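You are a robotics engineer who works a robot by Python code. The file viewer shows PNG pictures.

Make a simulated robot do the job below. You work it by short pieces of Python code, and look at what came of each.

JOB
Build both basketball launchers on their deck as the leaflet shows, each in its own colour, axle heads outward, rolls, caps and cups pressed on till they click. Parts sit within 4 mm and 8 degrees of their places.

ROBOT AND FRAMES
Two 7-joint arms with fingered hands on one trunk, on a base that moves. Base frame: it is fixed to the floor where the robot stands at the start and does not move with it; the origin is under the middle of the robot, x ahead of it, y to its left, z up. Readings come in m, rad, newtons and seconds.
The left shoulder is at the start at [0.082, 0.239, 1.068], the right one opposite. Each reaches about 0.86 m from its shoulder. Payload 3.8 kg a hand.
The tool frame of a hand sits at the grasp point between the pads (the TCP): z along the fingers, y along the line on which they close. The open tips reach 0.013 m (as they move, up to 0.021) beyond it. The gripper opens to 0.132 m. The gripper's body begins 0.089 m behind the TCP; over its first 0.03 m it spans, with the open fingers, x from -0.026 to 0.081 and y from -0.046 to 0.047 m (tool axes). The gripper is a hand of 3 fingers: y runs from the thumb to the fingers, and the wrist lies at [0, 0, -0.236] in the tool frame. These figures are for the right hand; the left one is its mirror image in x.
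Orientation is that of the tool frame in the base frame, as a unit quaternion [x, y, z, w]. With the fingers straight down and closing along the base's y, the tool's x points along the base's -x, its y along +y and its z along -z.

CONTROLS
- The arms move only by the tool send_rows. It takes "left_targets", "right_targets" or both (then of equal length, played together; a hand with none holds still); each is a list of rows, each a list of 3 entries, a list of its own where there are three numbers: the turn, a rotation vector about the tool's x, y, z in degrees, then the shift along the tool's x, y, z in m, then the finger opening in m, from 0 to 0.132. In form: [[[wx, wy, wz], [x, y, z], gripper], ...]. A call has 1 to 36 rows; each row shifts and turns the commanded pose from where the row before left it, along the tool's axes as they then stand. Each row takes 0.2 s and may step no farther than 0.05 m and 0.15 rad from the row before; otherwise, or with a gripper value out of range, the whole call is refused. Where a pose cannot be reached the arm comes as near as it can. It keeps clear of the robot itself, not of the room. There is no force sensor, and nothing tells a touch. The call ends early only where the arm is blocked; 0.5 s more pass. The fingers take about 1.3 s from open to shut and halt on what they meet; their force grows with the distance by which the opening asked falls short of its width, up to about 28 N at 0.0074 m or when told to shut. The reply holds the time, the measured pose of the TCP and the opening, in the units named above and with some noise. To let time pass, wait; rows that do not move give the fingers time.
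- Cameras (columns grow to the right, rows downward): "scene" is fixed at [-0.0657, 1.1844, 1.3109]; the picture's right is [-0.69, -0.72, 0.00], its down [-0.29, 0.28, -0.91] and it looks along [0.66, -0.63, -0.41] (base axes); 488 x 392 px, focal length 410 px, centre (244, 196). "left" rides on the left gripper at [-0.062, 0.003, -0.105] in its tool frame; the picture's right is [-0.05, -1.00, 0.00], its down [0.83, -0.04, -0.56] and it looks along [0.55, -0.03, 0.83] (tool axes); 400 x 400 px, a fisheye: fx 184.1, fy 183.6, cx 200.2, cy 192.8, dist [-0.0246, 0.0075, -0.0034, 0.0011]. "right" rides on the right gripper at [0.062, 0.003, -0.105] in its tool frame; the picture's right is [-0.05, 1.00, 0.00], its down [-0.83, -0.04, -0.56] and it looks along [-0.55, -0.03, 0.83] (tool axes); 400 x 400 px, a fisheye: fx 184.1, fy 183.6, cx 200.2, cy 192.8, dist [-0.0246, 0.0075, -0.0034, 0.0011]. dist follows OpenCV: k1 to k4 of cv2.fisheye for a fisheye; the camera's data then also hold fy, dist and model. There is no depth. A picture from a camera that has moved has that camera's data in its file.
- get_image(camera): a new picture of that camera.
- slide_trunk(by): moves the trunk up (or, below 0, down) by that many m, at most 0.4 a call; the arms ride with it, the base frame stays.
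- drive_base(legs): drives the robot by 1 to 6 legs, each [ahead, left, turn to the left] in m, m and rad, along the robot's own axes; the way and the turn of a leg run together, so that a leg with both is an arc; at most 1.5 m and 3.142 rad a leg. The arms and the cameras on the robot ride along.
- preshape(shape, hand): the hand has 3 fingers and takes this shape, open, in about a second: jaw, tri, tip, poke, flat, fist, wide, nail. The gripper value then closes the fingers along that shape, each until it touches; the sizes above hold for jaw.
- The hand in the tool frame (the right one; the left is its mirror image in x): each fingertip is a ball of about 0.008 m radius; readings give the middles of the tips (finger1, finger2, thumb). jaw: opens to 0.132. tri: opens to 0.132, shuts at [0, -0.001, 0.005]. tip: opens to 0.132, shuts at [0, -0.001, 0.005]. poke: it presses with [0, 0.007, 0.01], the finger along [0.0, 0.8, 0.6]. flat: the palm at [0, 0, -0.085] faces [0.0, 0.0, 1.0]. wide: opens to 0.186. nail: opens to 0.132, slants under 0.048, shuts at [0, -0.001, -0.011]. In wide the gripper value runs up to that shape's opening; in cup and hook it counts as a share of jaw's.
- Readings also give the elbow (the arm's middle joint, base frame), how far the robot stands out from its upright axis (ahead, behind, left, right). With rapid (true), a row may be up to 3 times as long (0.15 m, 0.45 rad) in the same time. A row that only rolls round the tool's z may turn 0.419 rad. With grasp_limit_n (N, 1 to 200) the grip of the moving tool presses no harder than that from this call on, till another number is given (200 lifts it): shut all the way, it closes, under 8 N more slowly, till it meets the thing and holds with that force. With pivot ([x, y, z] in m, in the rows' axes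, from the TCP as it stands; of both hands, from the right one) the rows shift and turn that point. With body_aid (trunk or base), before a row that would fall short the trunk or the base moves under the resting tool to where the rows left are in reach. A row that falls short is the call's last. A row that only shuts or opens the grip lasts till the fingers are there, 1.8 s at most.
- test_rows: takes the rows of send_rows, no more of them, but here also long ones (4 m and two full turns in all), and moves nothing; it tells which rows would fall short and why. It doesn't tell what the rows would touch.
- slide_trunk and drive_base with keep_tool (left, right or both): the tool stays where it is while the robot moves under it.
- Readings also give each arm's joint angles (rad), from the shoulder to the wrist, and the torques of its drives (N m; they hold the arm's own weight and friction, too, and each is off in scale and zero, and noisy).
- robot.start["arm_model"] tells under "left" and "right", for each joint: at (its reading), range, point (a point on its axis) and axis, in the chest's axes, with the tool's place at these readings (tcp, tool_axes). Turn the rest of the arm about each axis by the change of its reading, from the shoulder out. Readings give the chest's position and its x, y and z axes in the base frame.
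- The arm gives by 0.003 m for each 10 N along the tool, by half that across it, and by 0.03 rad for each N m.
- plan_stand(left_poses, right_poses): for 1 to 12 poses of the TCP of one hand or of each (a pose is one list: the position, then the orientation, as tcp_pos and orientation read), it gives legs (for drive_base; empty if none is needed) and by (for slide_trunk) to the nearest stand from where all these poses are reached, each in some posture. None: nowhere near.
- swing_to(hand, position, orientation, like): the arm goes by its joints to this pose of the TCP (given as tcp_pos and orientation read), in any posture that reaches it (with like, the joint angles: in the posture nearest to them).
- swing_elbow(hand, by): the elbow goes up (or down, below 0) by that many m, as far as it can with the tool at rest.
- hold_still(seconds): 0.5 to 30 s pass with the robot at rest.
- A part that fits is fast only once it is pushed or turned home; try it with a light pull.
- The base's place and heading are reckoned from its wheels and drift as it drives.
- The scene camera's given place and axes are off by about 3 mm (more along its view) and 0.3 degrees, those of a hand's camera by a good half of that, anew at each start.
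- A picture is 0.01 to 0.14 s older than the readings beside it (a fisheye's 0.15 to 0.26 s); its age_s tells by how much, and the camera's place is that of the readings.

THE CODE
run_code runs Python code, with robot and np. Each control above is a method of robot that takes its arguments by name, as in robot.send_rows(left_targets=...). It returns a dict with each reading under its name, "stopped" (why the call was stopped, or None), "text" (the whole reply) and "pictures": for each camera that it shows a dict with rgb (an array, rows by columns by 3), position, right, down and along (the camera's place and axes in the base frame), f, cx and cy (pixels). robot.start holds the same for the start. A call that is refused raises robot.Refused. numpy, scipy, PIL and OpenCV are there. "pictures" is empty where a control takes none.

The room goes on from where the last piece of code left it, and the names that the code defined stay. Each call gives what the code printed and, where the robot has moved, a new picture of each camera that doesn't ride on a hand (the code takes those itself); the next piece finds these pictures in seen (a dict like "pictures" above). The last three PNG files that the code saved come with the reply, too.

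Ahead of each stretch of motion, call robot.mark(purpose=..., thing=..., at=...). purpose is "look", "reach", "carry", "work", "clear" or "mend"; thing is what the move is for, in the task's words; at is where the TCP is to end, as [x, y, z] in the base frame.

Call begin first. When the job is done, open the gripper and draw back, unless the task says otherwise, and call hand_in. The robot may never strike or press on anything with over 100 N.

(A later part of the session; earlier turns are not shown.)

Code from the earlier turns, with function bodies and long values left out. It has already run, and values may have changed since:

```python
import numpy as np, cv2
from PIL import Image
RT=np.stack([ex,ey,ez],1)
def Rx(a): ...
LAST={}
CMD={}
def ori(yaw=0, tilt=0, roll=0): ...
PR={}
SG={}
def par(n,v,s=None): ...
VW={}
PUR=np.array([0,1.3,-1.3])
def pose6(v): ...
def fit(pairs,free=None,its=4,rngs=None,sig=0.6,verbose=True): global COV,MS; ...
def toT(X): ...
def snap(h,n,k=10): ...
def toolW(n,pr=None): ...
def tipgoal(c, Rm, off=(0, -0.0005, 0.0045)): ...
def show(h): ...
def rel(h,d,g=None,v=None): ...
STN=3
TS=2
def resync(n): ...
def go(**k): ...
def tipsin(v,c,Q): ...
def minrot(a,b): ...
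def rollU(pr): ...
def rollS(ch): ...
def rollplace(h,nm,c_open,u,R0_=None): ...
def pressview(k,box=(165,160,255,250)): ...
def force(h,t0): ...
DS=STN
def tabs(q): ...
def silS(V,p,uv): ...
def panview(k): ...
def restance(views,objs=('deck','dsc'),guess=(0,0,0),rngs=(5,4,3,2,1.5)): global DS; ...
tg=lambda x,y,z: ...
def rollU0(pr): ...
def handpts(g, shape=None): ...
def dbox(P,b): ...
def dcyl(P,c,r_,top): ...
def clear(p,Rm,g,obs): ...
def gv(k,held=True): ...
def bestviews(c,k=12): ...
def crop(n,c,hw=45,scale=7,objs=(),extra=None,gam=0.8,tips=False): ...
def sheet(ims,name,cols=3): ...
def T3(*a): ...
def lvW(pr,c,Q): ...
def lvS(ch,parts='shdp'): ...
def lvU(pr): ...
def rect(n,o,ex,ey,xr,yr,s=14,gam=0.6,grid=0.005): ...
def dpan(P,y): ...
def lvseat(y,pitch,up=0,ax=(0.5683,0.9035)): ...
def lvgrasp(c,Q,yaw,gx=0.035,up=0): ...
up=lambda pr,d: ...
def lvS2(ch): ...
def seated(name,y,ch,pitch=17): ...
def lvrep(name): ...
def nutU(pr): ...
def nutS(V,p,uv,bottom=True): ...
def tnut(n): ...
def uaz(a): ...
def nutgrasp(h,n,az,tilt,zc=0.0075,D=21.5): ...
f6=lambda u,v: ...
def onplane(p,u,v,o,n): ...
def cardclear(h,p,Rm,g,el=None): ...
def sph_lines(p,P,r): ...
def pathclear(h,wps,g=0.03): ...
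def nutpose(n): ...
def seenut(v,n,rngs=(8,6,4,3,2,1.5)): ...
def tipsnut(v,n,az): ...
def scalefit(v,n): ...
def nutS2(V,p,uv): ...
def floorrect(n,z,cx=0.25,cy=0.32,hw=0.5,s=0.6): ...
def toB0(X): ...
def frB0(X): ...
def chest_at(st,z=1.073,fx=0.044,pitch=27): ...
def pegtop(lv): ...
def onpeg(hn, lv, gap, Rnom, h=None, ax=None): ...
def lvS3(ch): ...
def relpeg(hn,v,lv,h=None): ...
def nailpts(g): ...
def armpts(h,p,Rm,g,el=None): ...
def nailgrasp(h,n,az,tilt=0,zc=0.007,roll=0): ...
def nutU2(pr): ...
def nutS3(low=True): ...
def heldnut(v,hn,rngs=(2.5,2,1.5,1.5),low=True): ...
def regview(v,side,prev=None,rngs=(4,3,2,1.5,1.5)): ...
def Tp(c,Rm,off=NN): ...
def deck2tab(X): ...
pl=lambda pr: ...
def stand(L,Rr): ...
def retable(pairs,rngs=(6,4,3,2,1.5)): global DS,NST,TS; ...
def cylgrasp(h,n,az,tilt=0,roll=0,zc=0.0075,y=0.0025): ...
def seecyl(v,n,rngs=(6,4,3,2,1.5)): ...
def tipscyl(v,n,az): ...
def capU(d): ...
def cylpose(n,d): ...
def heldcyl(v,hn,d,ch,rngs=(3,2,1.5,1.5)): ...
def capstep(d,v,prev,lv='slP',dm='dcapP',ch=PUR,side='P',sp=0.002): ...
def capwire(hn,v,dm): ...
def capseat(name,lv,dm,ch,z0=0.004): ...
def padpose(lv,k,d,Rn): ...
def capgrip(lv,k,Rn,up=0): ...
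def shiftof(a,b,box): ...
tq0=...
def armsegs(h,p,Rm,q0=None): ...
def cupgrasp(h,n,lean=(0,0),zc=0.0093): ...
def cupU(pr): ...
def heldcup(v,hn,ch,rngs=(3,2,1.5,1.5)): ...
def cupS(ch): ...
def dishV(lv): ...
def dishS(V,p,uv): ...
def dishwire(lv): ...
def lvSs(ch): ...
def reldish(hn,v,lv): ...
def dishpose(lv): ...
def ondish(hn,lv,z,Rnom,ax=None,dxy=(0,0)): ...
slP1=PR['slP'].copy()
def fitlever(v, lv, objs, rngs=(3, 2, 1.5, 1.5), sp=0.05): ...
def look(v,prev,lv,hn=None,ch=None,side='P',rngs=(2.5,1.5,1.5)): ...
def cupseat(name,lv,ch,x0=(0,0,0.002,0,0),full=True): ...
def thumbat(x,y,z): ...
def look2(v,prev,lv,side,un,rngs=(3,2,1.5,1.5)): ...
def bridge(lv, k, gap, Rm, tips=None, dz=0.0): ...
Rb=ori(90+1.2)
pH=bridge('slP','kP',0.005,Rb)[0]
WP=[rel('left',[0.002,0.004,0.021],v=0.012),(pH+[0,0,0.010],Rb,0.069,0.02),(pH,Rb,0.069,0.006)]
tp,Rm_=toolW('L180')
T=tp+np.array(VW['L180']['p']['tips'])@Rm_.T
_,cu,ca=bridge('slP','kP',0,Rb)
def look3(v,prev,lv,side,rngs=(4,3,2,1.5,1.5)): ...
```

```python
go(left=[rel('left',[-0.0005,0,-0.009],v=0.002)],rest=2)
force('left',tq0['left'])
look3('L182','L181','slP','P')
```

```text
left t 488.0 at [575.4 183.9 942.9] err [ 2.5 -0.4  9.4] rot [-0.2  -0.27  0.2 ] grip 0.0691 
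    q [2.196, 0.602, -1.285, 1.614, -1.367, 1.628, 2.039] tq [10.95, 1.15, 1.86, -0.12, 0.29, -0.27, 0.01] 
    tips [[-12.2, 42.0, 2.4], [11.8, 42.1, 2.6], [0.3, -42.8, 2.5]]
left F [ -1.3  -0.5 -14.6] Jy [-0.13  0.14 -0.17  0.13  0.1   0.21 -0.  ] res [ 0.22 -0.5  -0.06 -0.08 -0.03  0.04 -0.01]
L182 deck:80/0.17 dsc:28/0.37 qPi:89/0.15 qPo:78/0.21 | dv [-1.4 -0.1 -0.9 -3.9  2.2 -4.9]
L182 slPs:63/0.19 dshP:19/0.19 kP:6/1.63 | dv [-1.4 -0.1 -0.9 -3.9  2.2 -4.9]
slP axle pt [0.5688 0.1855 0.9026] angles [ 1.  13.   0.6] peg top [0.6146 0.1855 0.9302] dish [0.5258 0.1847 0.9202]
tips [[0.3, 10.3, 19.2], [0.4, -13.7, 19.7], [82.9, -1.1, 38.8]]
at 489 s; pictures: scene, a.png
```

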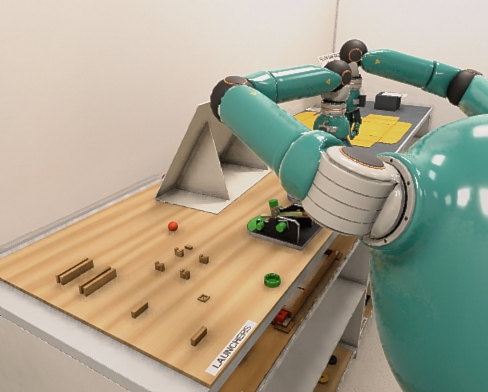

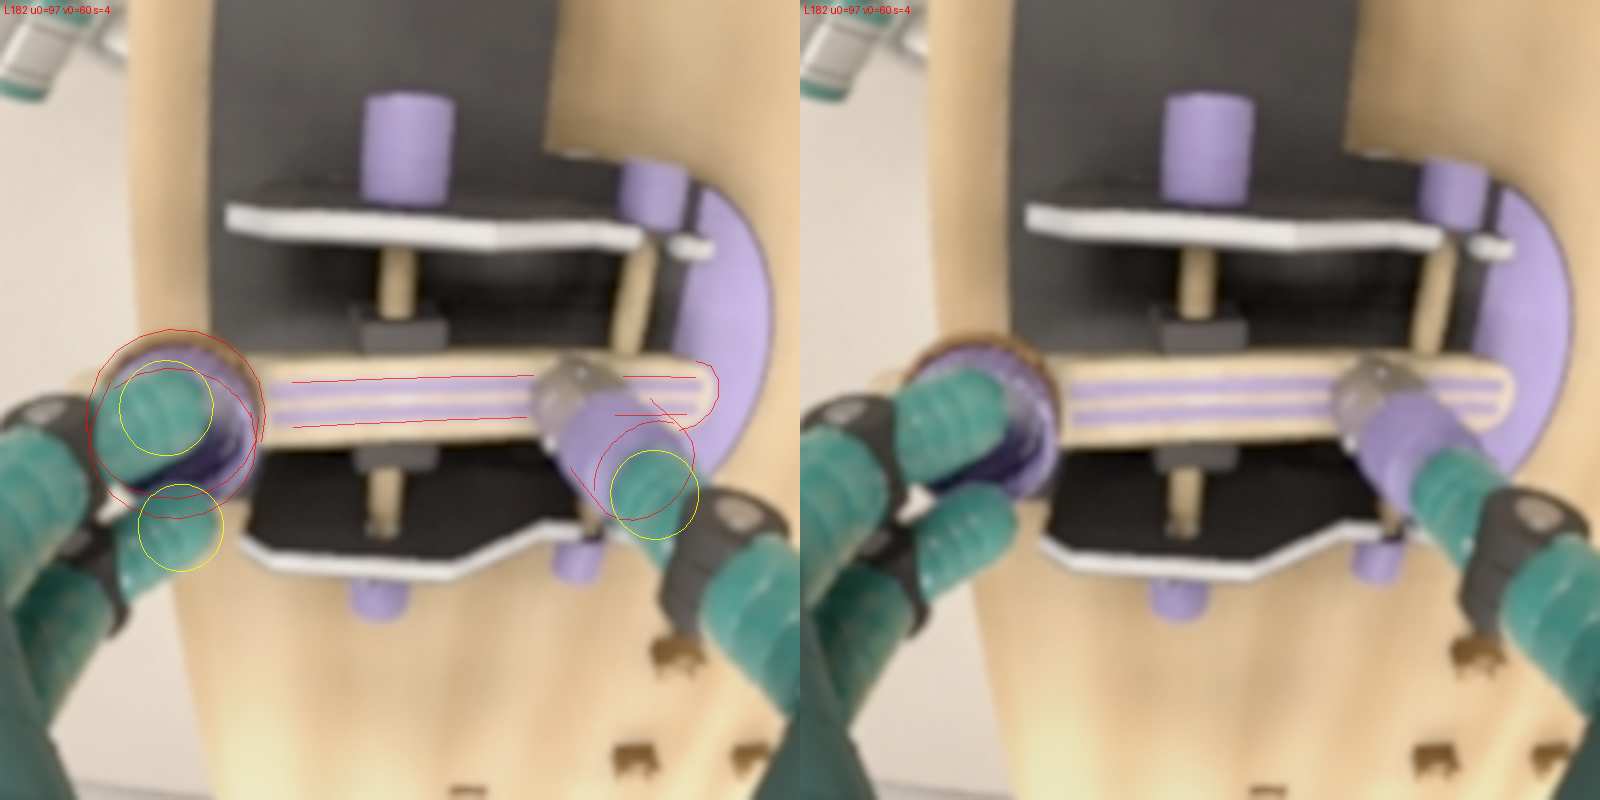

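```python
keep={n:(PR[n].copy(),[x.copy() for x in SG[n]]) for n in('slP','qPi','qPo','sxP','srP')}
for v in('L180','L181','L182'):
    for n in keep: PR[n]=keep[n][0].copy()
    par('slP',slP1,[0.002,0.002,0.004,0.01,0.1,0.02]);PR['slP'][4]=0.275 if v=='L180' else 0.2
    if v=='L182': PR['slP'][2]-=0.002
    par('qPi',PR['qPi'],[0.0005,0.0003,0.003,0.05,0.01,0.004]);par('qPo',PR['qPo'],[0.0005,0.0003,0.003,0.05,0.01,0.004])
    fit([(v,x) for x in['deck','dsc','qPi','qPo','slPs','dshP','kP']],free=lambda n:n in('slP','qPi','qPo','v_'+v),its=6,rngs=[3,3,2,2,1.5,1.5])
    lvrep('slP');print('  sd',np.round(COV['slP'][:3]*1000,2),'qPi',np.round(PR['qPi'],4),'qPo',np.round(PR['qPo'],4),'tool',np.round(toolW(v)[0],4),tipsin(v,*dishpose('slP')).tolist())
slP_pressed=PR['slP'].copy()
for n in keep: PR[n]=keep[n][0].copy();SG[n]=keep[n][1]
c=np.array([0.568,0.185,0.9035])
sheet([crop(v,c,hw=62,scale=4,gam=0.55) for v in('L180','L181','L182')],'a.png',3)
sheet([crop(v,np.array([0.568,0.152,0.9035]),hw=20,scale=14,gam=0.5) for v in('L180','L181','L182')]+[crop(v,np.array([0.568,0.205,0.9035]),hw=20,scale=14,gam=0.5) for v in('L180','L181','L182')],'b.png',3)
```

```text
L180 deck:80/0.18 dsc:27/0.29 qPi:79/0.16 qPo:72/0.18 slPs:54/0.15 dshP:19/0.13 kP:12/0.19 | dv [-1.4 -0.4 -1.5 -0.5  1.5 -4.3]
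slP axle pt [0.5683 0.1843 0.9024] angles [ 1.  15.8  1.6] peg top [0.6154 0.1851 0.9277] dish [0.5263 0.1828 0.922 ]
  sd [0.28 0.42 0.62] qPi [0.5349 0.2225 0.8685 0.0153 0.0031 0.0008] qPo [ 0.5349  0.1478  0.8671  0.0149  0.0029 -0.0003] tool [0.5739 0.1833 0.955 ] [[-2.9, 11.9, 30.0], [-4.8, -12.0, 30.6], [80.1, -1.1, 54.2]]
L181 deck:82/0.15 dsc:28/0.39 qPi:86/0.16 qPo:69/0.17 slPs:60/0.19 dshP:19/0.10 kP:11/0.38 | dv [-1.   0.2 -1.1  0.5  2.1 -4.2]
slP axle pt [0.5687 0.1844 0.9021] angles [ 1.1 11.4  0.9] peg top [0.6137 0.1846 0.9309] dish [0.5252 0.1834 0.9185]
  sd [0.27 0.4  0.57] qPi [0.5348 0.2225 0.8682 0.0106 0.0019 0.0005] qPo [ 0.535   0.1477  0.8667  0.0142  0.0046 -0.0003] tool [0.573  0.184  0.9451] [[0.7, 12.5, 22.8], [0.0, -12.5, 23.6], [84.6, 0.7, 42.3]]
L182 deck:80/0.17 dsc:28/0.31 qPi:89/0.14 qPo:73/0.13 slPs:60/0.20 dshP:20/0.13 kP:11/0.41 | dv [-1.3 -0.4 -1.3 -1.1  2.5 -3.4]
slP axle pt [0.5685 0.1841 0.8985] angles [ 1.1 11.8  0.9] peg top [0.6137 0.1843 0.9271] dish [0.5252 0.1831 0.9152]
  sd [0.27 0.4  0.57] qPi [0.5349 0.2225 0.8678 0.0131 0.0034 0.0016] qPo [ 0.535   0.1477  0.8666  0.0173  0.0017 -0.0009] tool [0.5732 0.1835 0.941 ] [[0.6, 11.8, 23.7], [0.7, -12.2, 24.0], [83.6, 0.2, 41.4]]
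at 489 s; pictures: a.png, b.png
```

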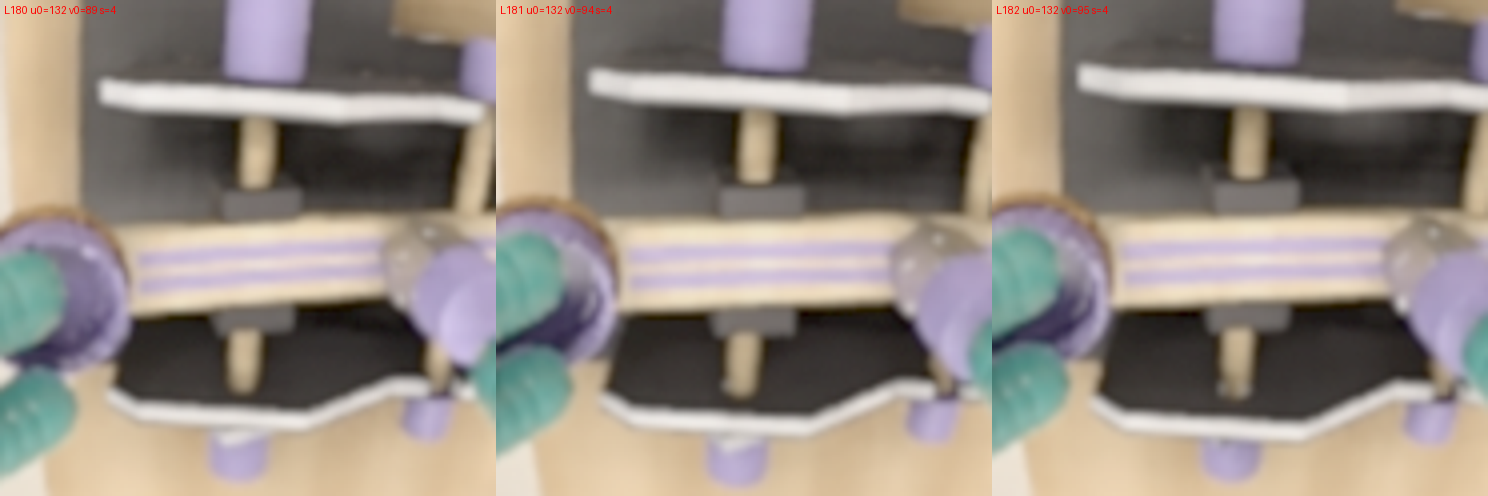

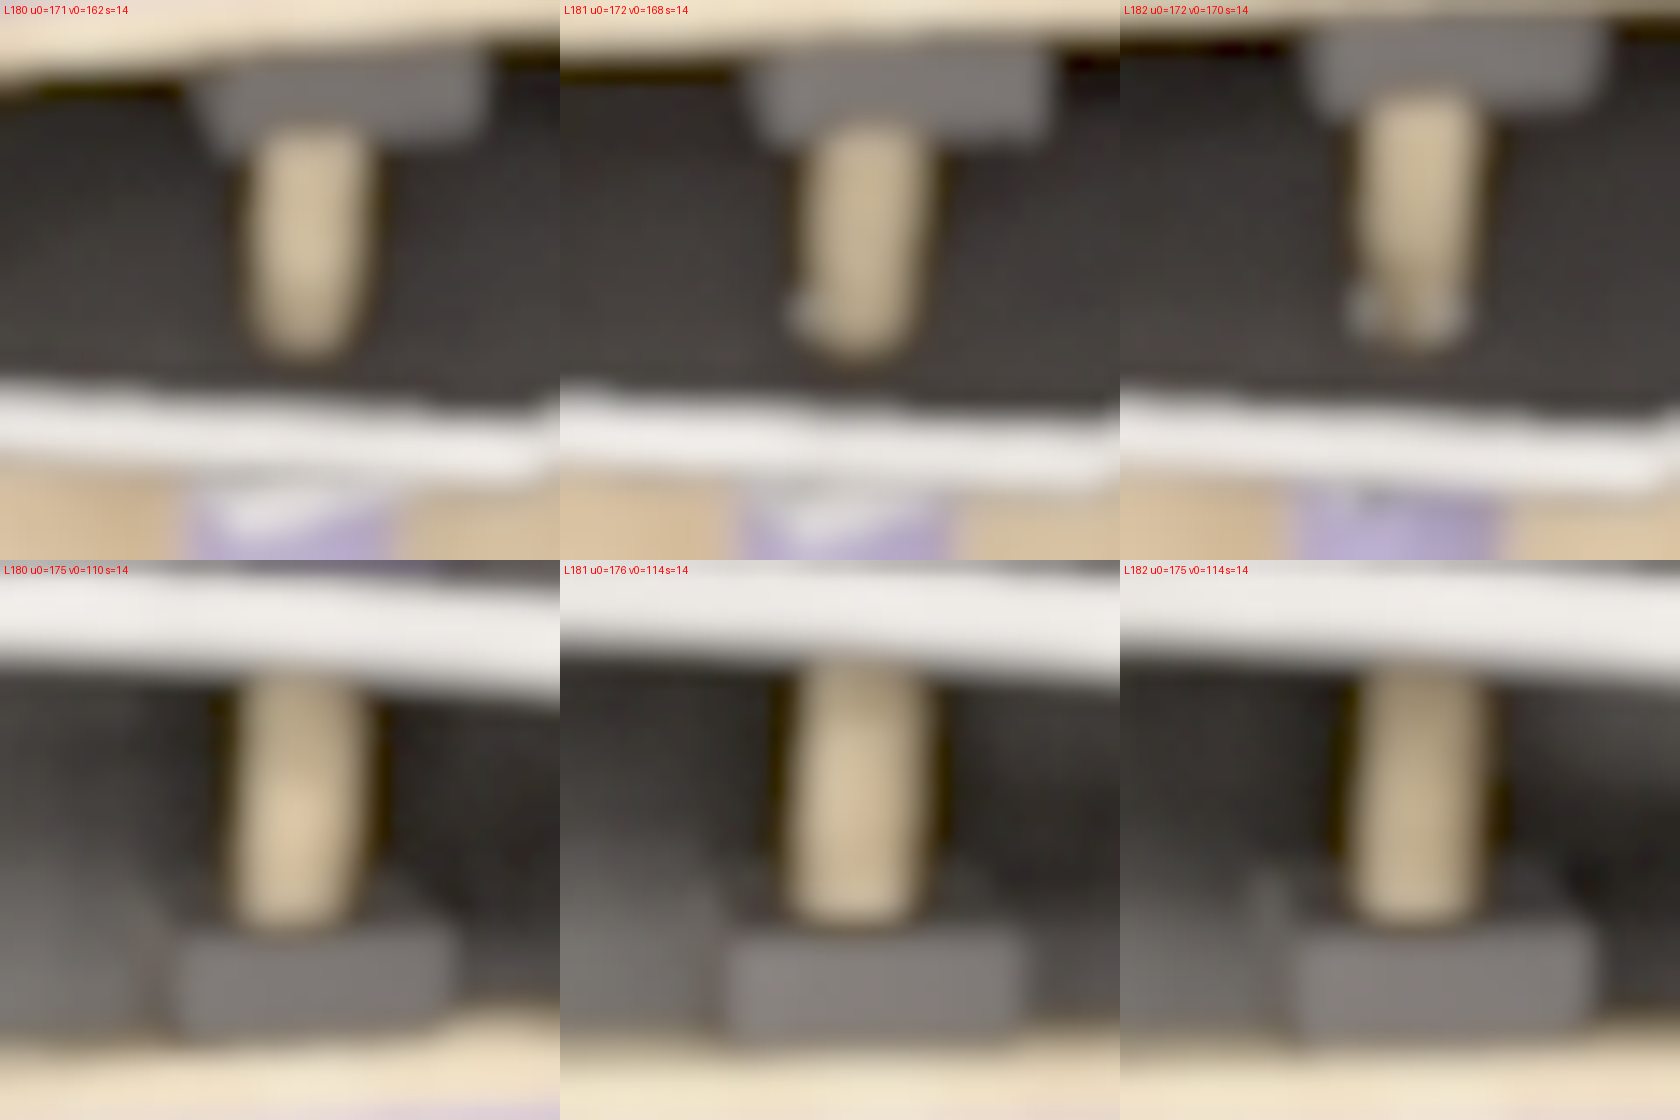

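```python
PR['slP']=slP1.copy();PR['slP'][1]-=0.001
par('slP',PR['slP'],[0.0005,0.0015,0.0003,0.005,0.01,0.015])
def cupgrip(lv,Rn,z=0.0138):
    t,Qq=dishpose(lv);Rm=RT@minrot(-(RT.T@Rn)[:,2],Qq[:,2])@RT.T@Rn@Rx(-1.0)
    return tipgoal(t+Qq[:,2]*z,Rm,[0,-0.0003,-0.0113]),Rm
pG,RG=cupgrip('slP',ori(91),0.0138);t,Q=dishpose('slP')
p0=CMD['left'][0]
WP=[(p0+[0,0,0.016],None,None,0.0025),(p0+[0,0,0.026],None,None,0.008),(pG+RT@Q[:,2]*0.020,RG,0.036,0.02),(pG+RT@Q[:,2]*0.008,RG,0.036,0.008)]
print(toT(pG),toT(p0))
robot.mark(purpose='reach',thing='purple cup',at=pG.tolist())
go(left=WP,rest=3)
cupseat('uP','slP',PUR,(0.0,0.0,0.003,0.0,0),full=False);SG['uP'][1][:]=[0.0006,0.0006,0.002,0.02,0.02]
look2('L183','L180','slP','P','uP',rngs=(4,3,2,1.5,1.5))
crop('L183',pose6(PR['slP'])[0],hw=110,scale=5,objs=['slPn','kP','uP','qPi','qPo'],gam=0.65,tips=True).save('b.png')
```

```text
[0.5271 0.1833 0.9244] [0.5729 0.1843 0.9335]
left t 491.8 at [530.4 183.2 934.8] err [1.1 0.1 2.7] rot [ 0.11 -0.25  0.13] grip 0.0369 
    q [2.094, 0.583, -1.206, 1.566, -1.196, 1.593, 1.995] tq [17.58, 4.33, 6.5, -0.79, 0.31, -0.09, -0.03] 
    tips [[-11.6, 25.9, -10.7], [12.4, 26.9, -11.0], [0.0, -27.3, -12.3]]
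L183 deck:77/0.17 dsc:35/0.50 qPi:91/0.12 | dv [-1.3 -0.4 -1.2  0.4  2.8 -4. ]
L183 slPs:35/0.18 dshP:25/0.09 kP:14/0.16 | dv [-1.3 -0.4 -1.2  0.4  2.8 -4. ]
slP axle pt [0.5686 0.184  0.9027] angles [ 1.  15.6  0.5] peg top [0.6156 0.1839 0.9282] dish [0.5264 0.1833 0.9222]
L183 uP:42/0.17 | dv [-1.3 -0.4 -1.2  0.4  2.8 -4. ]
uP [0.3 0.5 2.5] [-0.5  0. ] tips [[-27.2, 11.2, 21.6], [-28.1, -12.8, 21.9], [26.1, -0.1, 22.6]]
at 492 s; pictures: scene, a.png, b.png
```

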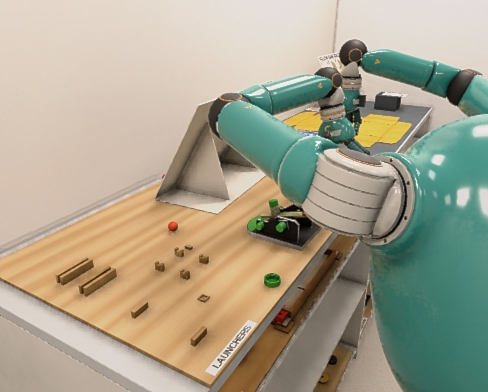

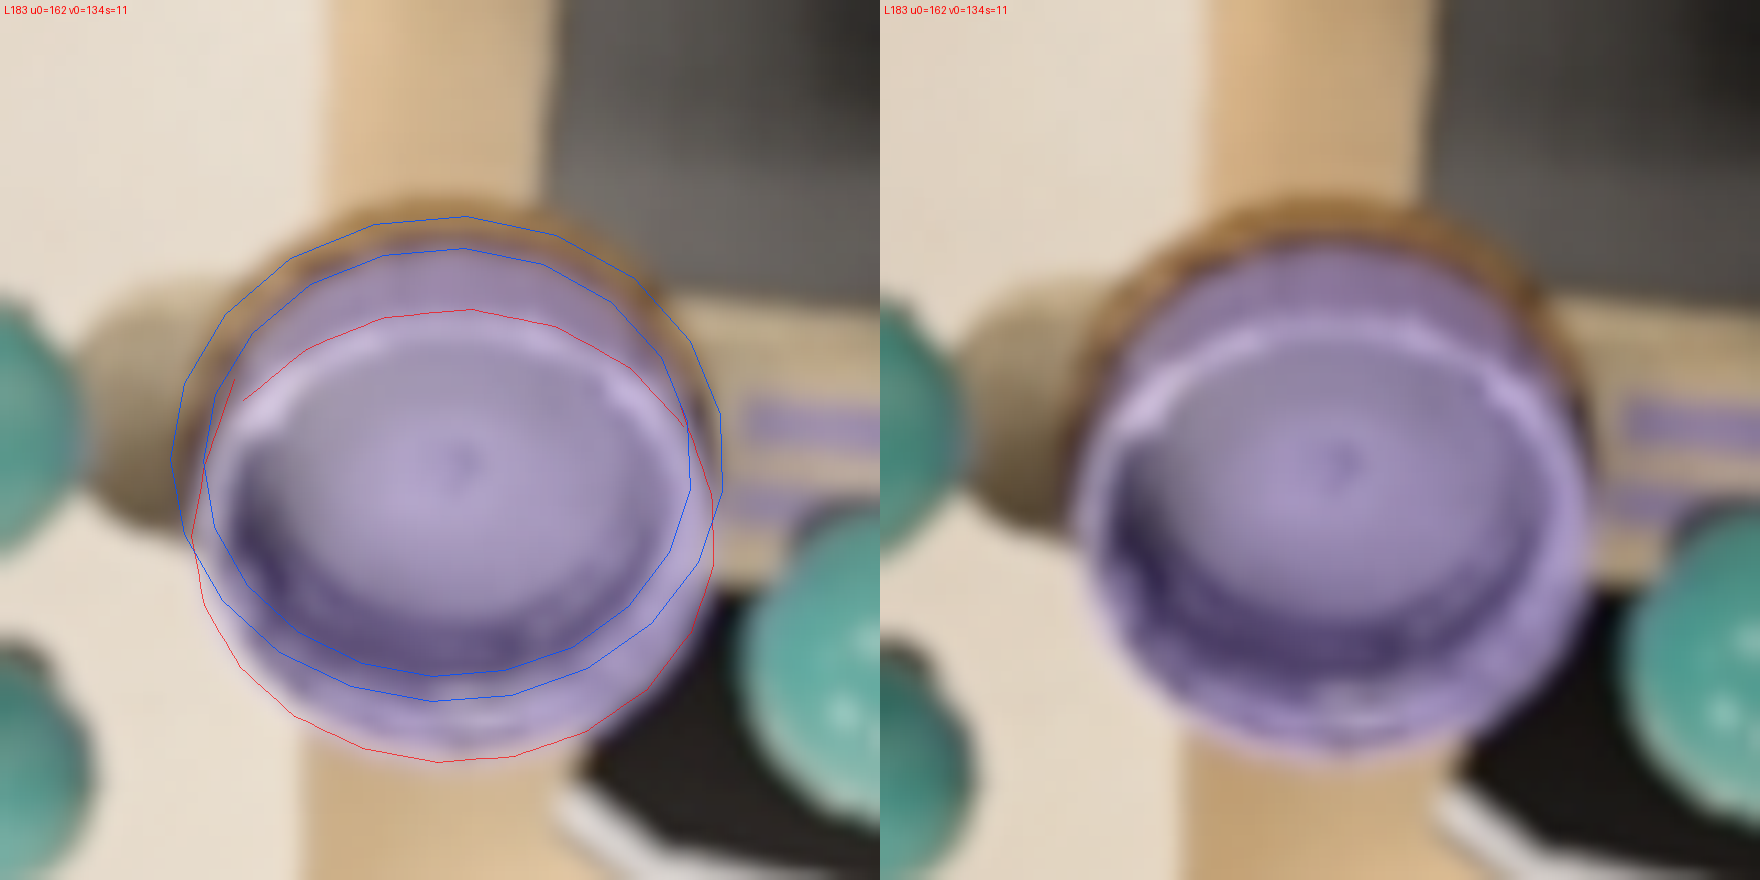

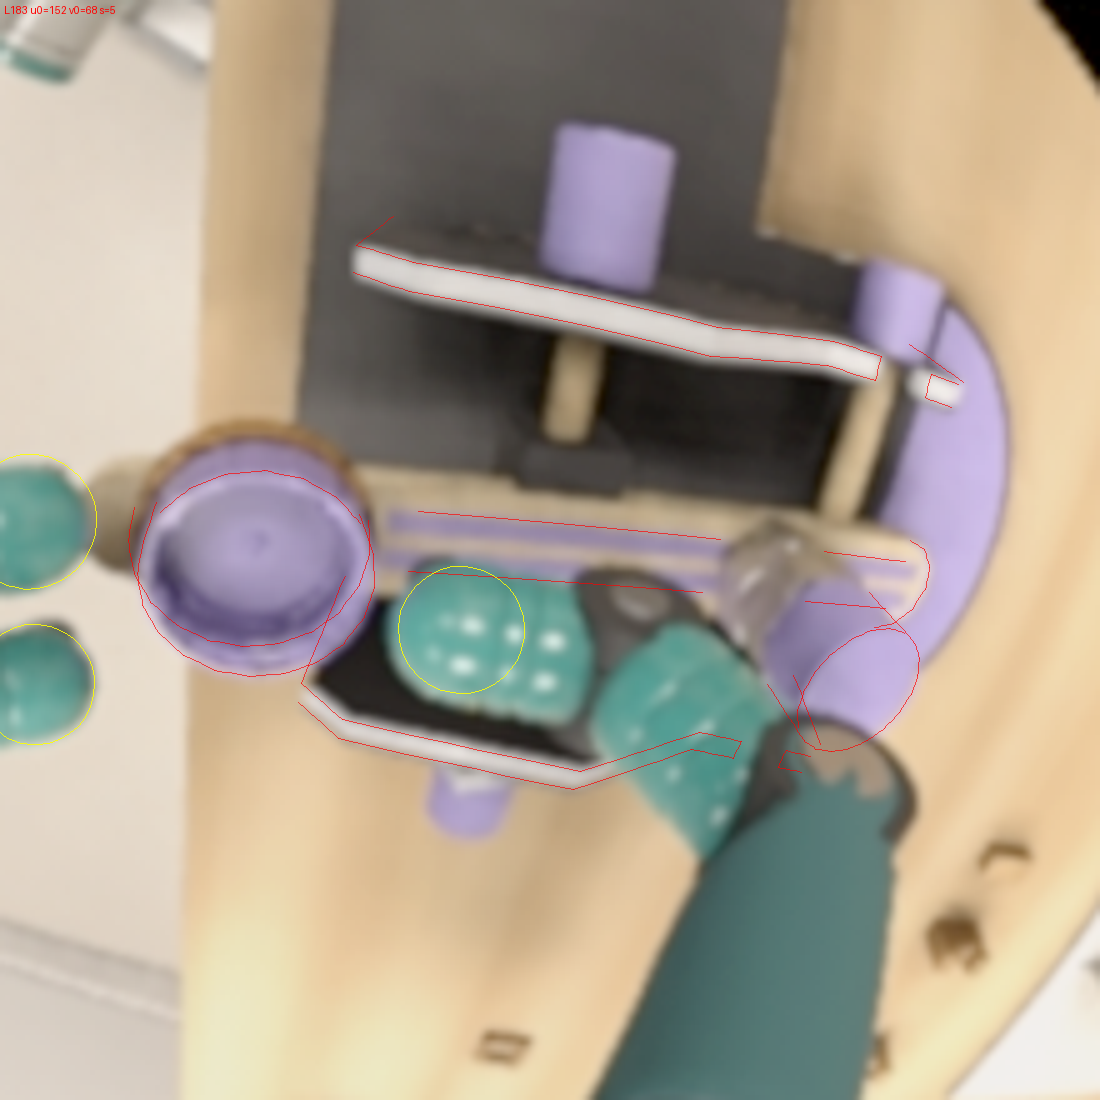

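```python
resync('L183')
pG,RG=cupgrip('slP',CMD['left'][1]@Rx(1.0),0.0136);t,Q=dishpose('slP');pG=pG+RT@Q@[0.0,0.0005,0]
print(toT(pG)-toT(CMD['left'][0]))
go(left=[(pG,RG,0.031,0.003)],grip={'left':0.0},rest=2,grasp_limit_n=4)
look2('L184','L183','slP','P','uP')
```

```text
resync left [528.5 182.9 932.6] d [-0.8 -0.3  0.5] [ 0.2  -0.13 -0.1 ]
[-0.0014  0.0009 -0.0082]
left t 493.9 at [530.2 184.8 925.2] err [3.1 1.1 0.8] rot [-0.22 -0.17  0.33] grip 0.0241 
    q [2.077, 0.59, -1.21, 1.581, -1.204, 1.576, 1.995] tq [17.02, 3.49, 6.46, -0.59, 0.3, -0.13, 0.0] 
    tips [[-11.7, 19.1, -11.6], [12.9, 19.7, -11.3], [0.3, -22.0, -11.7]]
L184 deck:69/0.14 dsc:33/0.38 qPi:99/0.13 | dv [-1.1 -0.7 -0.7 -0.9  3.8 -4.8]
L184 slPs:41/0.19 dshP:20/0.12 kP:14/0.20 | dv [-1.1 -0.7 -0.7 -0.9  3.8 -4.8]
slP axle pt [0.5685 0.184  0.9026] angles [ 1.  15.6  0.5] peg top [0.6155 0.1839 0.9282] dish [0.5264 0.1833 0.9222]
L184 uP:25/0.11 | dv [-1.1 -0.7 -0.7 -0.9  3.8 -4.8]
uP [-0.3  0.1  2.6] [-0.3 -0.7] tips [[-18.8, 12.8, 15.0], [-19.3, -11.8, 14.8], [22.4, 1.0, 14.4]]
at 494 s; pictures: scene, a.png
```

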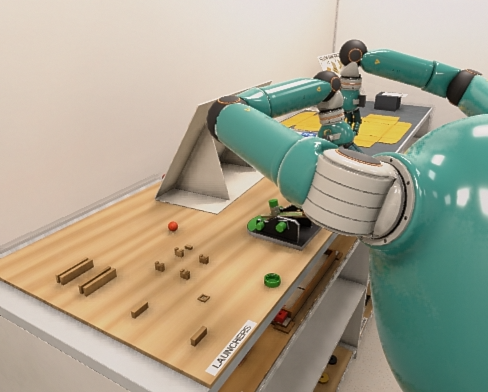

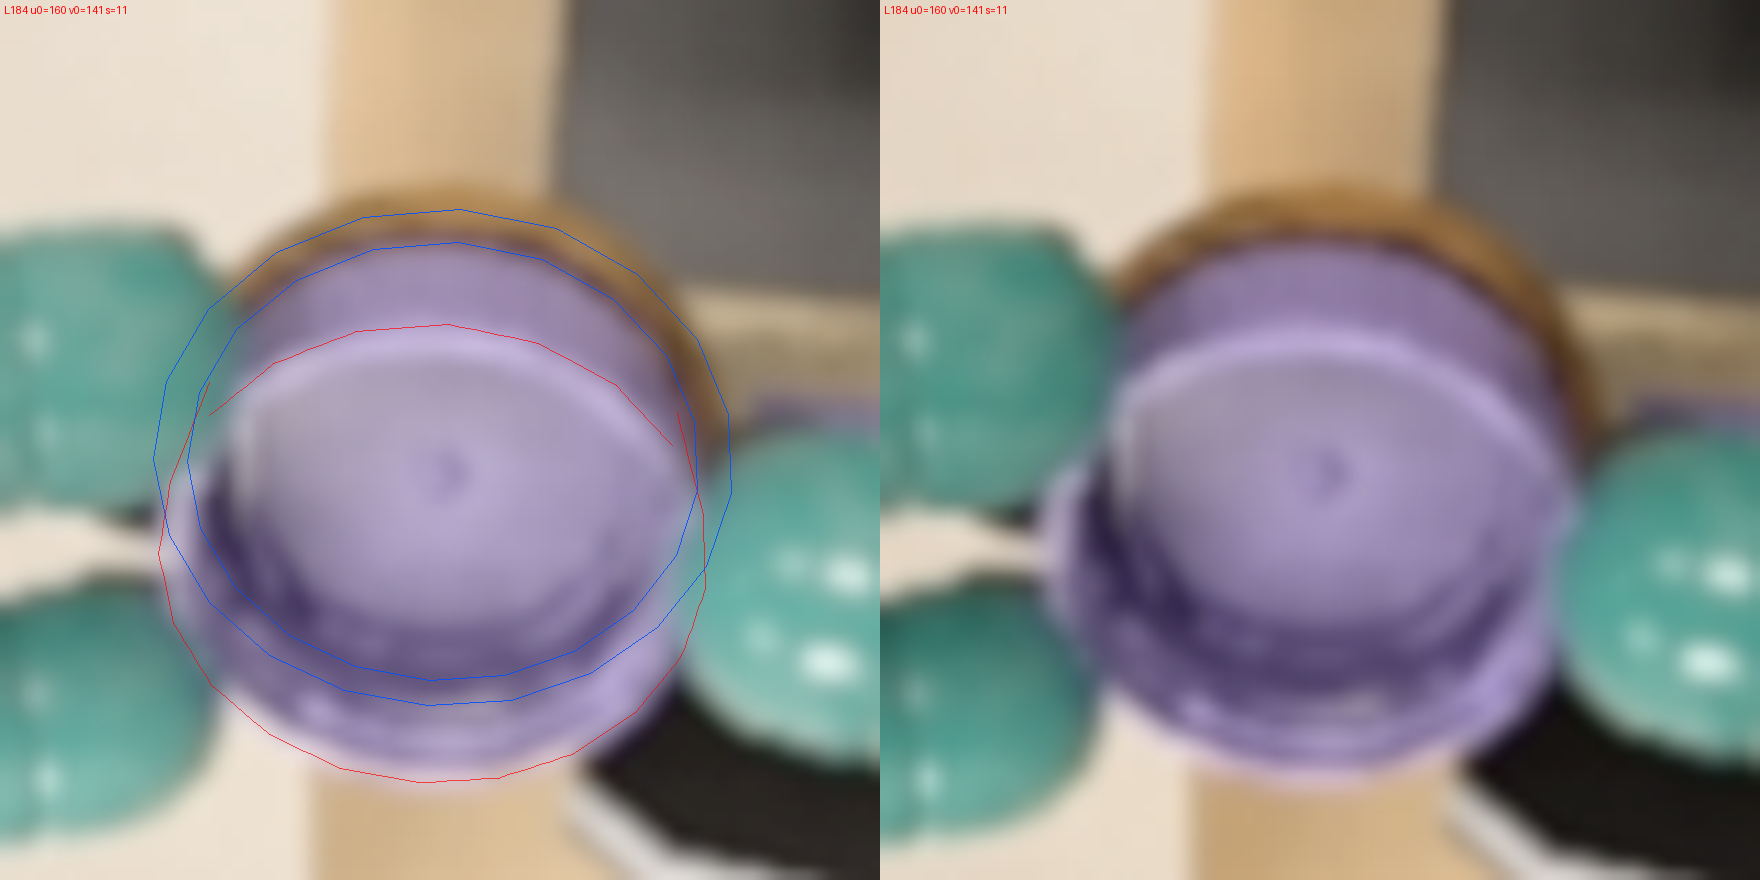

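```python
t,Q=dishpose('slP');slP2=PR['slP'].copy()
robot.mark(purpose='work',thing='purple cup',at=(CMD['left'][0]+RT@Q[:,2]*0.0035).tolist())
go(left=[rel('left',Q@[0,0,0.0038],v=0.0015)],rest=2)
v='L185';snap('left',v);SG['v_'+v][1][:]=[0.0015]*3+[0.004]*3;PR['v_'+v][:]=PR['v_L184']
fit([(v,x) for x in['deck','dsc','qPi']],free=lambda n:n=='v_'+v,its=3,rngs=[3,2,1.5])
par('slP',slP2,[0.002,0.0008,0.004,0.01,0.08,0.01])
fit([(v,x) for x in['slPs','dshP','kP']],free=lambda n:n=='slP',its=6,rngs=[5,4,3,2,1.5,1.5]);lvrep('slP')
SG['uP'][1][2]=0.004
fit([(v,'uP')],free=lambda n:n=='uP',its=5,rngs=[5,3,2,1.5,1.5]);print(np.round(PR['uP']*1000,1),tipsin(v,*dishpose('slP')).tolist(),np.round(toolW(v)[0]-toolW('L184')[0],4))
def rawcrop(v,box,s,gam=0.7):
    u0,v0,u1,v1=box;src=(255*(VW[v]['p']['rgb']/255.)**gam).astype(np.uint8);return Image.fromarray(src[v0:v1,u0:u1]).resize(((u1-u0)*s,(v1-v0)*s),Image.BICUBIC)
sheet([rawcrop(x,(160,138,240,218),11) for x in('L184','L185')],'a.png',2)
sheet([rawcrop(x,(160,80,370,250),4) for x in('L184','L185')],'b.png',2)
```

```text
left t 495.6 at [529.7 183.8 928.8] err [1.6 0.2 0.7] rot [-0.25 -0.17  0.17] grip 0.0229 
    q [2.082, 0.588, -1.206, 1.576, -1.201, 1.581, 1.993] tq [16.86, 4.29, 6.18, -0.54, 0.25, -0.17, 0.03] 
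    tips [[-12.8, 17.7, -10.7], [12.8, 19.1, -10.8], [0.3, -22.0, -11.7]]
L185 deck:78/0.13 dsc:33/0.37 qPi:95/0.14 | dv [-0.6 -1.1 -0.5 -1.   3.4 -2.9]
L185 slPs:38/0.19 dshP:20/0.15 kP:14/0.09 | dv [-0.6 -1.1 -0.5 -1.   3.4 -2.9]
slP axle pt [0.5685 0.1838 0.9025] angles [ 0.8 15.5  0.3] peg top [0.6154 0.1837 0.9281] dish [0.5263 0.1833 0.922 ]
L185 uP:24/0.16 | dv [-0.6 -1.1 -0.5 -1.   3.4 -2.9]
[ -0.4  -0.3   6.    9.3 -13.8] [[-17.9, 13.1, 18.0], [-19.1, -12.5, 18.2], [21.9, 0.3, 18.2]] [ 0.0005 -0.0007  0.0037]
at 496 s; pictures: scene, a.png, b.png
```

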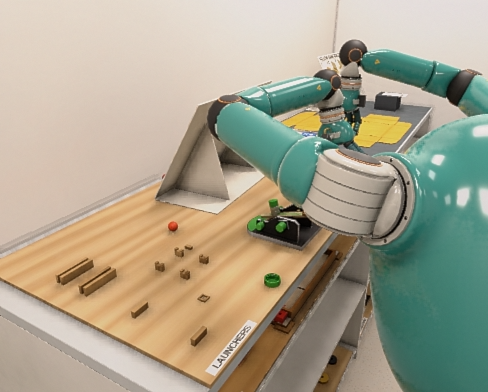

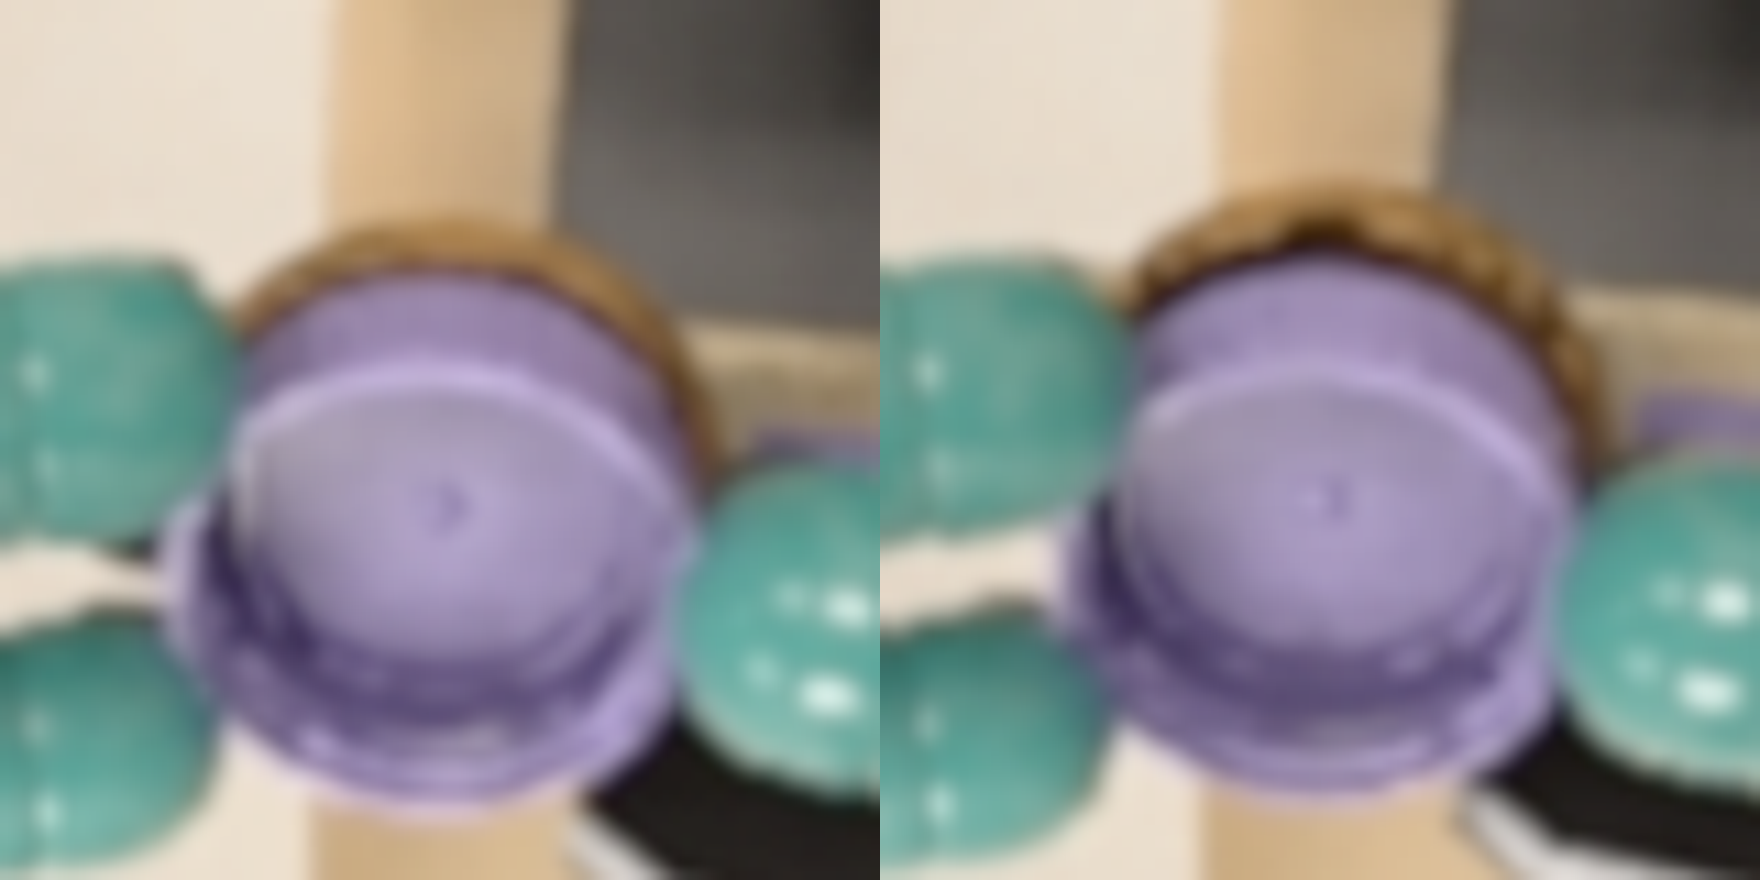

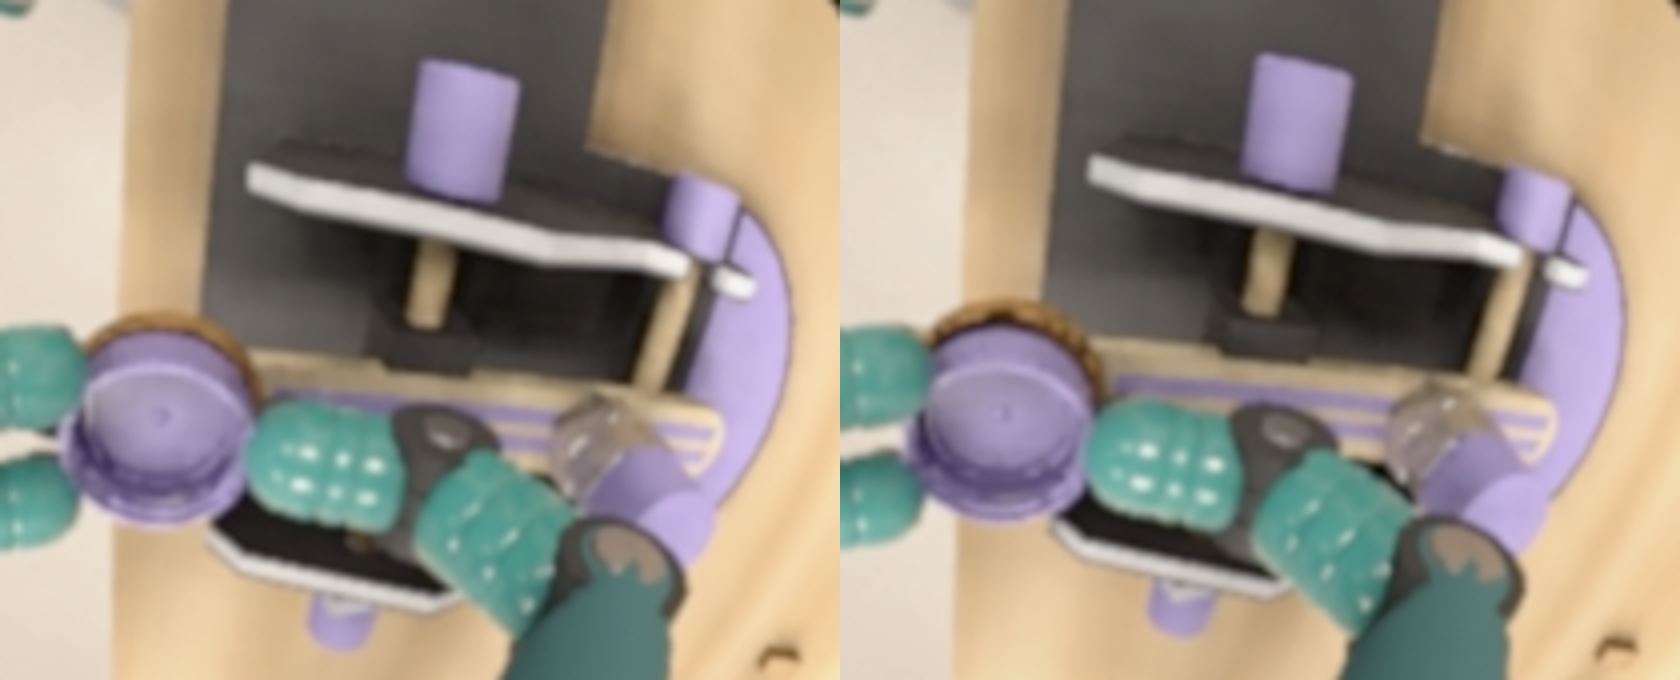

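```python
t,Q=dishpose('slP')
robot.mark(purpose='mend',thing='purple cup',at=(CMD['left'][0]-RT@Q[:,2]*0.004).tolist())
go(left=[rel('left',Q@[0,0.0002,-0.0043],v=0.0015)],rest=2)
par('slP',slP2,[0.0005,0.0015,0.0003,0.005,0.01,0.015]);cupseat('uP','slP',PUR,(0.0,0.0,0.003,0.0,0),full=False);SG['uP'][1][:]=[0.0006,0.0006,0.002,0.04,0.04]
look2('L186','L184','slP','P','uP')
```

```text
left t 497.1 at [530.  183.6 925.3] err [ 3.  -0.3  1.4] rot [-0.29 -0.08  0.34] grip 0.0228 
    q [2.075, 0.586, -1.211, 1.578, -1.206, 1.574, 1.995] tq [16.96, 3.5, 6.26, -0.55, 0.22, -0.09, 0.02] 
    tips [[-12.8, 17.7, -10.7], [12.1, 20.3, -11.4], [-0.2, -21.3, -12.6]]
L186 deck:72/0.16 dsc:33/0.45 qPi:100/0.11 | dv [-1.  -0.4 -1.4 -0.2  3.8 -5.7]
L186 slPs:41/0.18 dshP:20/0.12 kP:15/0.22 | dv [-1.  -0.4 -1.4 -0.2  3.8 -5.7]
slP axle pt [0.5684 0.1837 0.9025] angles [ 1.1 13.9  0.9] peg top [0.6146 0.1838 0.9294] dish [0.5257 0.1827 0.9209]
L186 uP:24/0.15 | dv [-1.  -0.4 -1.4 -0.2  3.8 -5.7]
uP [0.1 0.  2.6] [-0.2  0.4] tips [[-16.7, 13.8, 15.0], [-19.3, -11.1, 15.9], [22.3, 1.1, 15.0]]
at 497 s; pictures: scene, a.png
```

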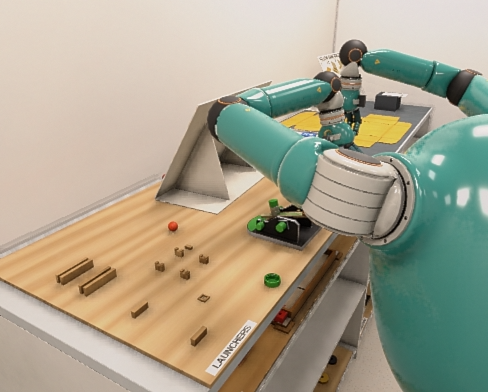

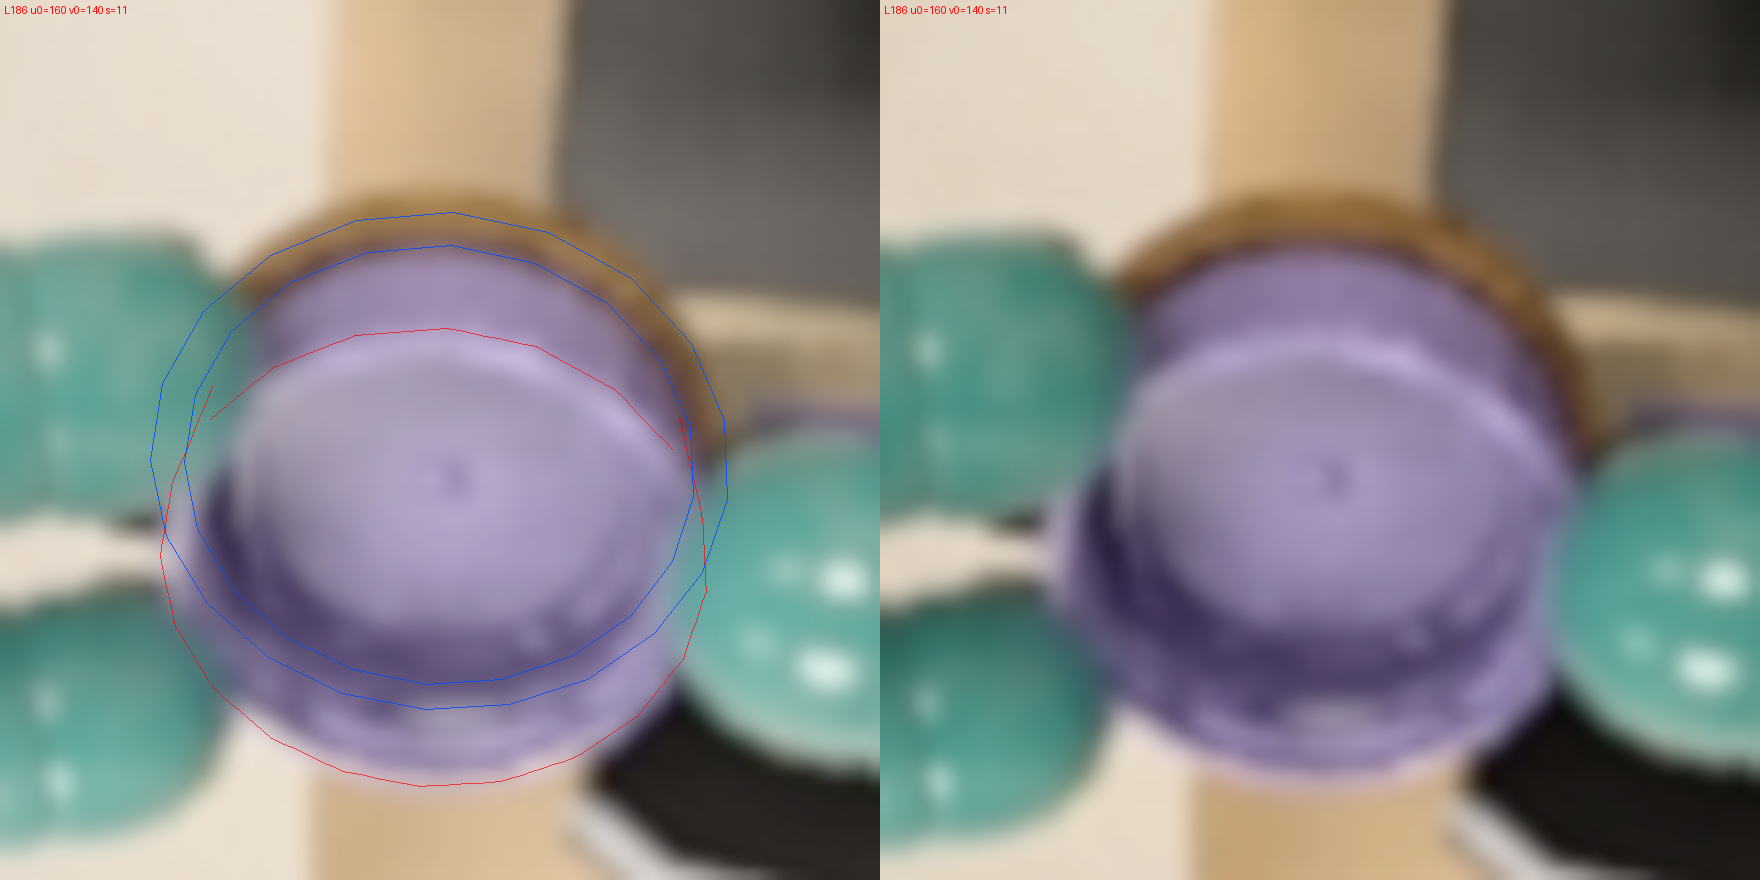

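```python
print(STN,TS,DS,LAST['t'],LAST['left_shape'],LAST['right_shape']);show('left');show('right')
print({h:[np.round(j['range'],2).tolist() for j in robot.start['arm_model'][h]['joints']] if 'joints' in robot.start['arm_model'][h] else list(robot.start['arm_model'][h].keys()) for h in('left','right')})
out=[]
for v in VW:
    p=VW[v]['p']
    if 'tips' in p and VW[v]['cam']=='right':
        T=np.array(p['tips']);g=T[:2,1].mean()-T[2,1]-0.017
        if T[:,2].mean()>0: out.append((v,round(g*1000)))
print(out)
```

```text
11 10 11 497.1 nail nail
left t 497.1 at [530.  183.6 925.3] err [ 3.  -0.3  1.4] rot [-0.29 -0.08  0.34] grip 0.0228 
    q [2.075, 0.586, -1.211, 1.578, -1.206, 1.574, 1.995] tq [16.96, 3.5, 6.26, -0.55, 0.22, -0.09, 0.02] 
    tips [[-12.8, 17.7, -10.7], [12.1, 20.3, -11.4], [-0.2, -21.3, -12.6]]
right t 497.1 at [588.1  22.2 979.2] err [-1.2  0.3  2.1] rot [0. 0. 0.] grip 0.027 
    q [1.986, 1.101, -1.077, 1.593, -1.424, 1.829, -1.026] tq [14.79, 4.38, 5.64, -0.51, 0.07, -0.16, -0.19] 
    tips [[11.7, 21.6, -11.3], [-12.5, 22.2, -11.3], [0.0, -22.8, -11.6]]
{'left': ['at', 'range', 'point', 'axis', 'slides', 'tcp', 'tool_axes'], 'right': ['at', 'range', 'point', 'axis', 'slides', 'tcp', 'tool_axes']}
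[('R9', 30), ('R10', 30), ('R11', -1), ('R12', -1), ('R13', -1), ('R14', -1), ('R15', -1), ('R16', 30), ('R17', 30), ('R18', -1), ('R19', -2), ('R20', -2), ('R21', -2), ('R22', -2), ('R23', 24), ('R16t', 30), ('R23t', 24), ('R24', 24), ('R25', 1), ('R26', -9), ('R27', 26), ('R32', 24), ('R32d', 24), ('R33', -7), ('R34', -7), ('R35', -7), ('R36', 24), ('R37', 32), ('R38', 28), ('R39', 11), ('R40', -9), ('R41', -9), ('R42', -9), ('R43', 22), ('R44', 22), ('R45', 9), ('R46', 8), ('R47', 7), ('R48', 7), ('R49', 7), ('R50', 7), ('R51', 7), ('R52', 7), ('R53', 7), ('R54', -8), ('R55', -8), ('R69', -8), ('R70', -8), ('R72', -8), ('R73', -8), ('R74', -8), ('R75', -8), ('R76', -11), ('R77', -11), ('R78', -11), ('R79', -11), ('R80', -11), ('R81', -11), ('R82', -11), ('R83', -11), ('R84', -11), ('R85', -11), ('R86', -11), ('R87', -11), ('R88', 21), ('R89', 19), ('R90', 6), ('R91', 5), ('R92', 5), ('R93', 5), ('R94', -8), ('R95', -8), ('R96', -8), ('R97', 23), ('R98', 7), ('R99', 30), ('R100', 36), ('R101', 28), ('R102', 14), ('R103', 14), ('R104', 14), ('R105', 21), ('R106', 31), ('R109', 31), ('R110', 26), ('R111', 24), ('R112', 11), ('R113', 8)]
at 497 s; pictures: none, as the robot has not moved
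```

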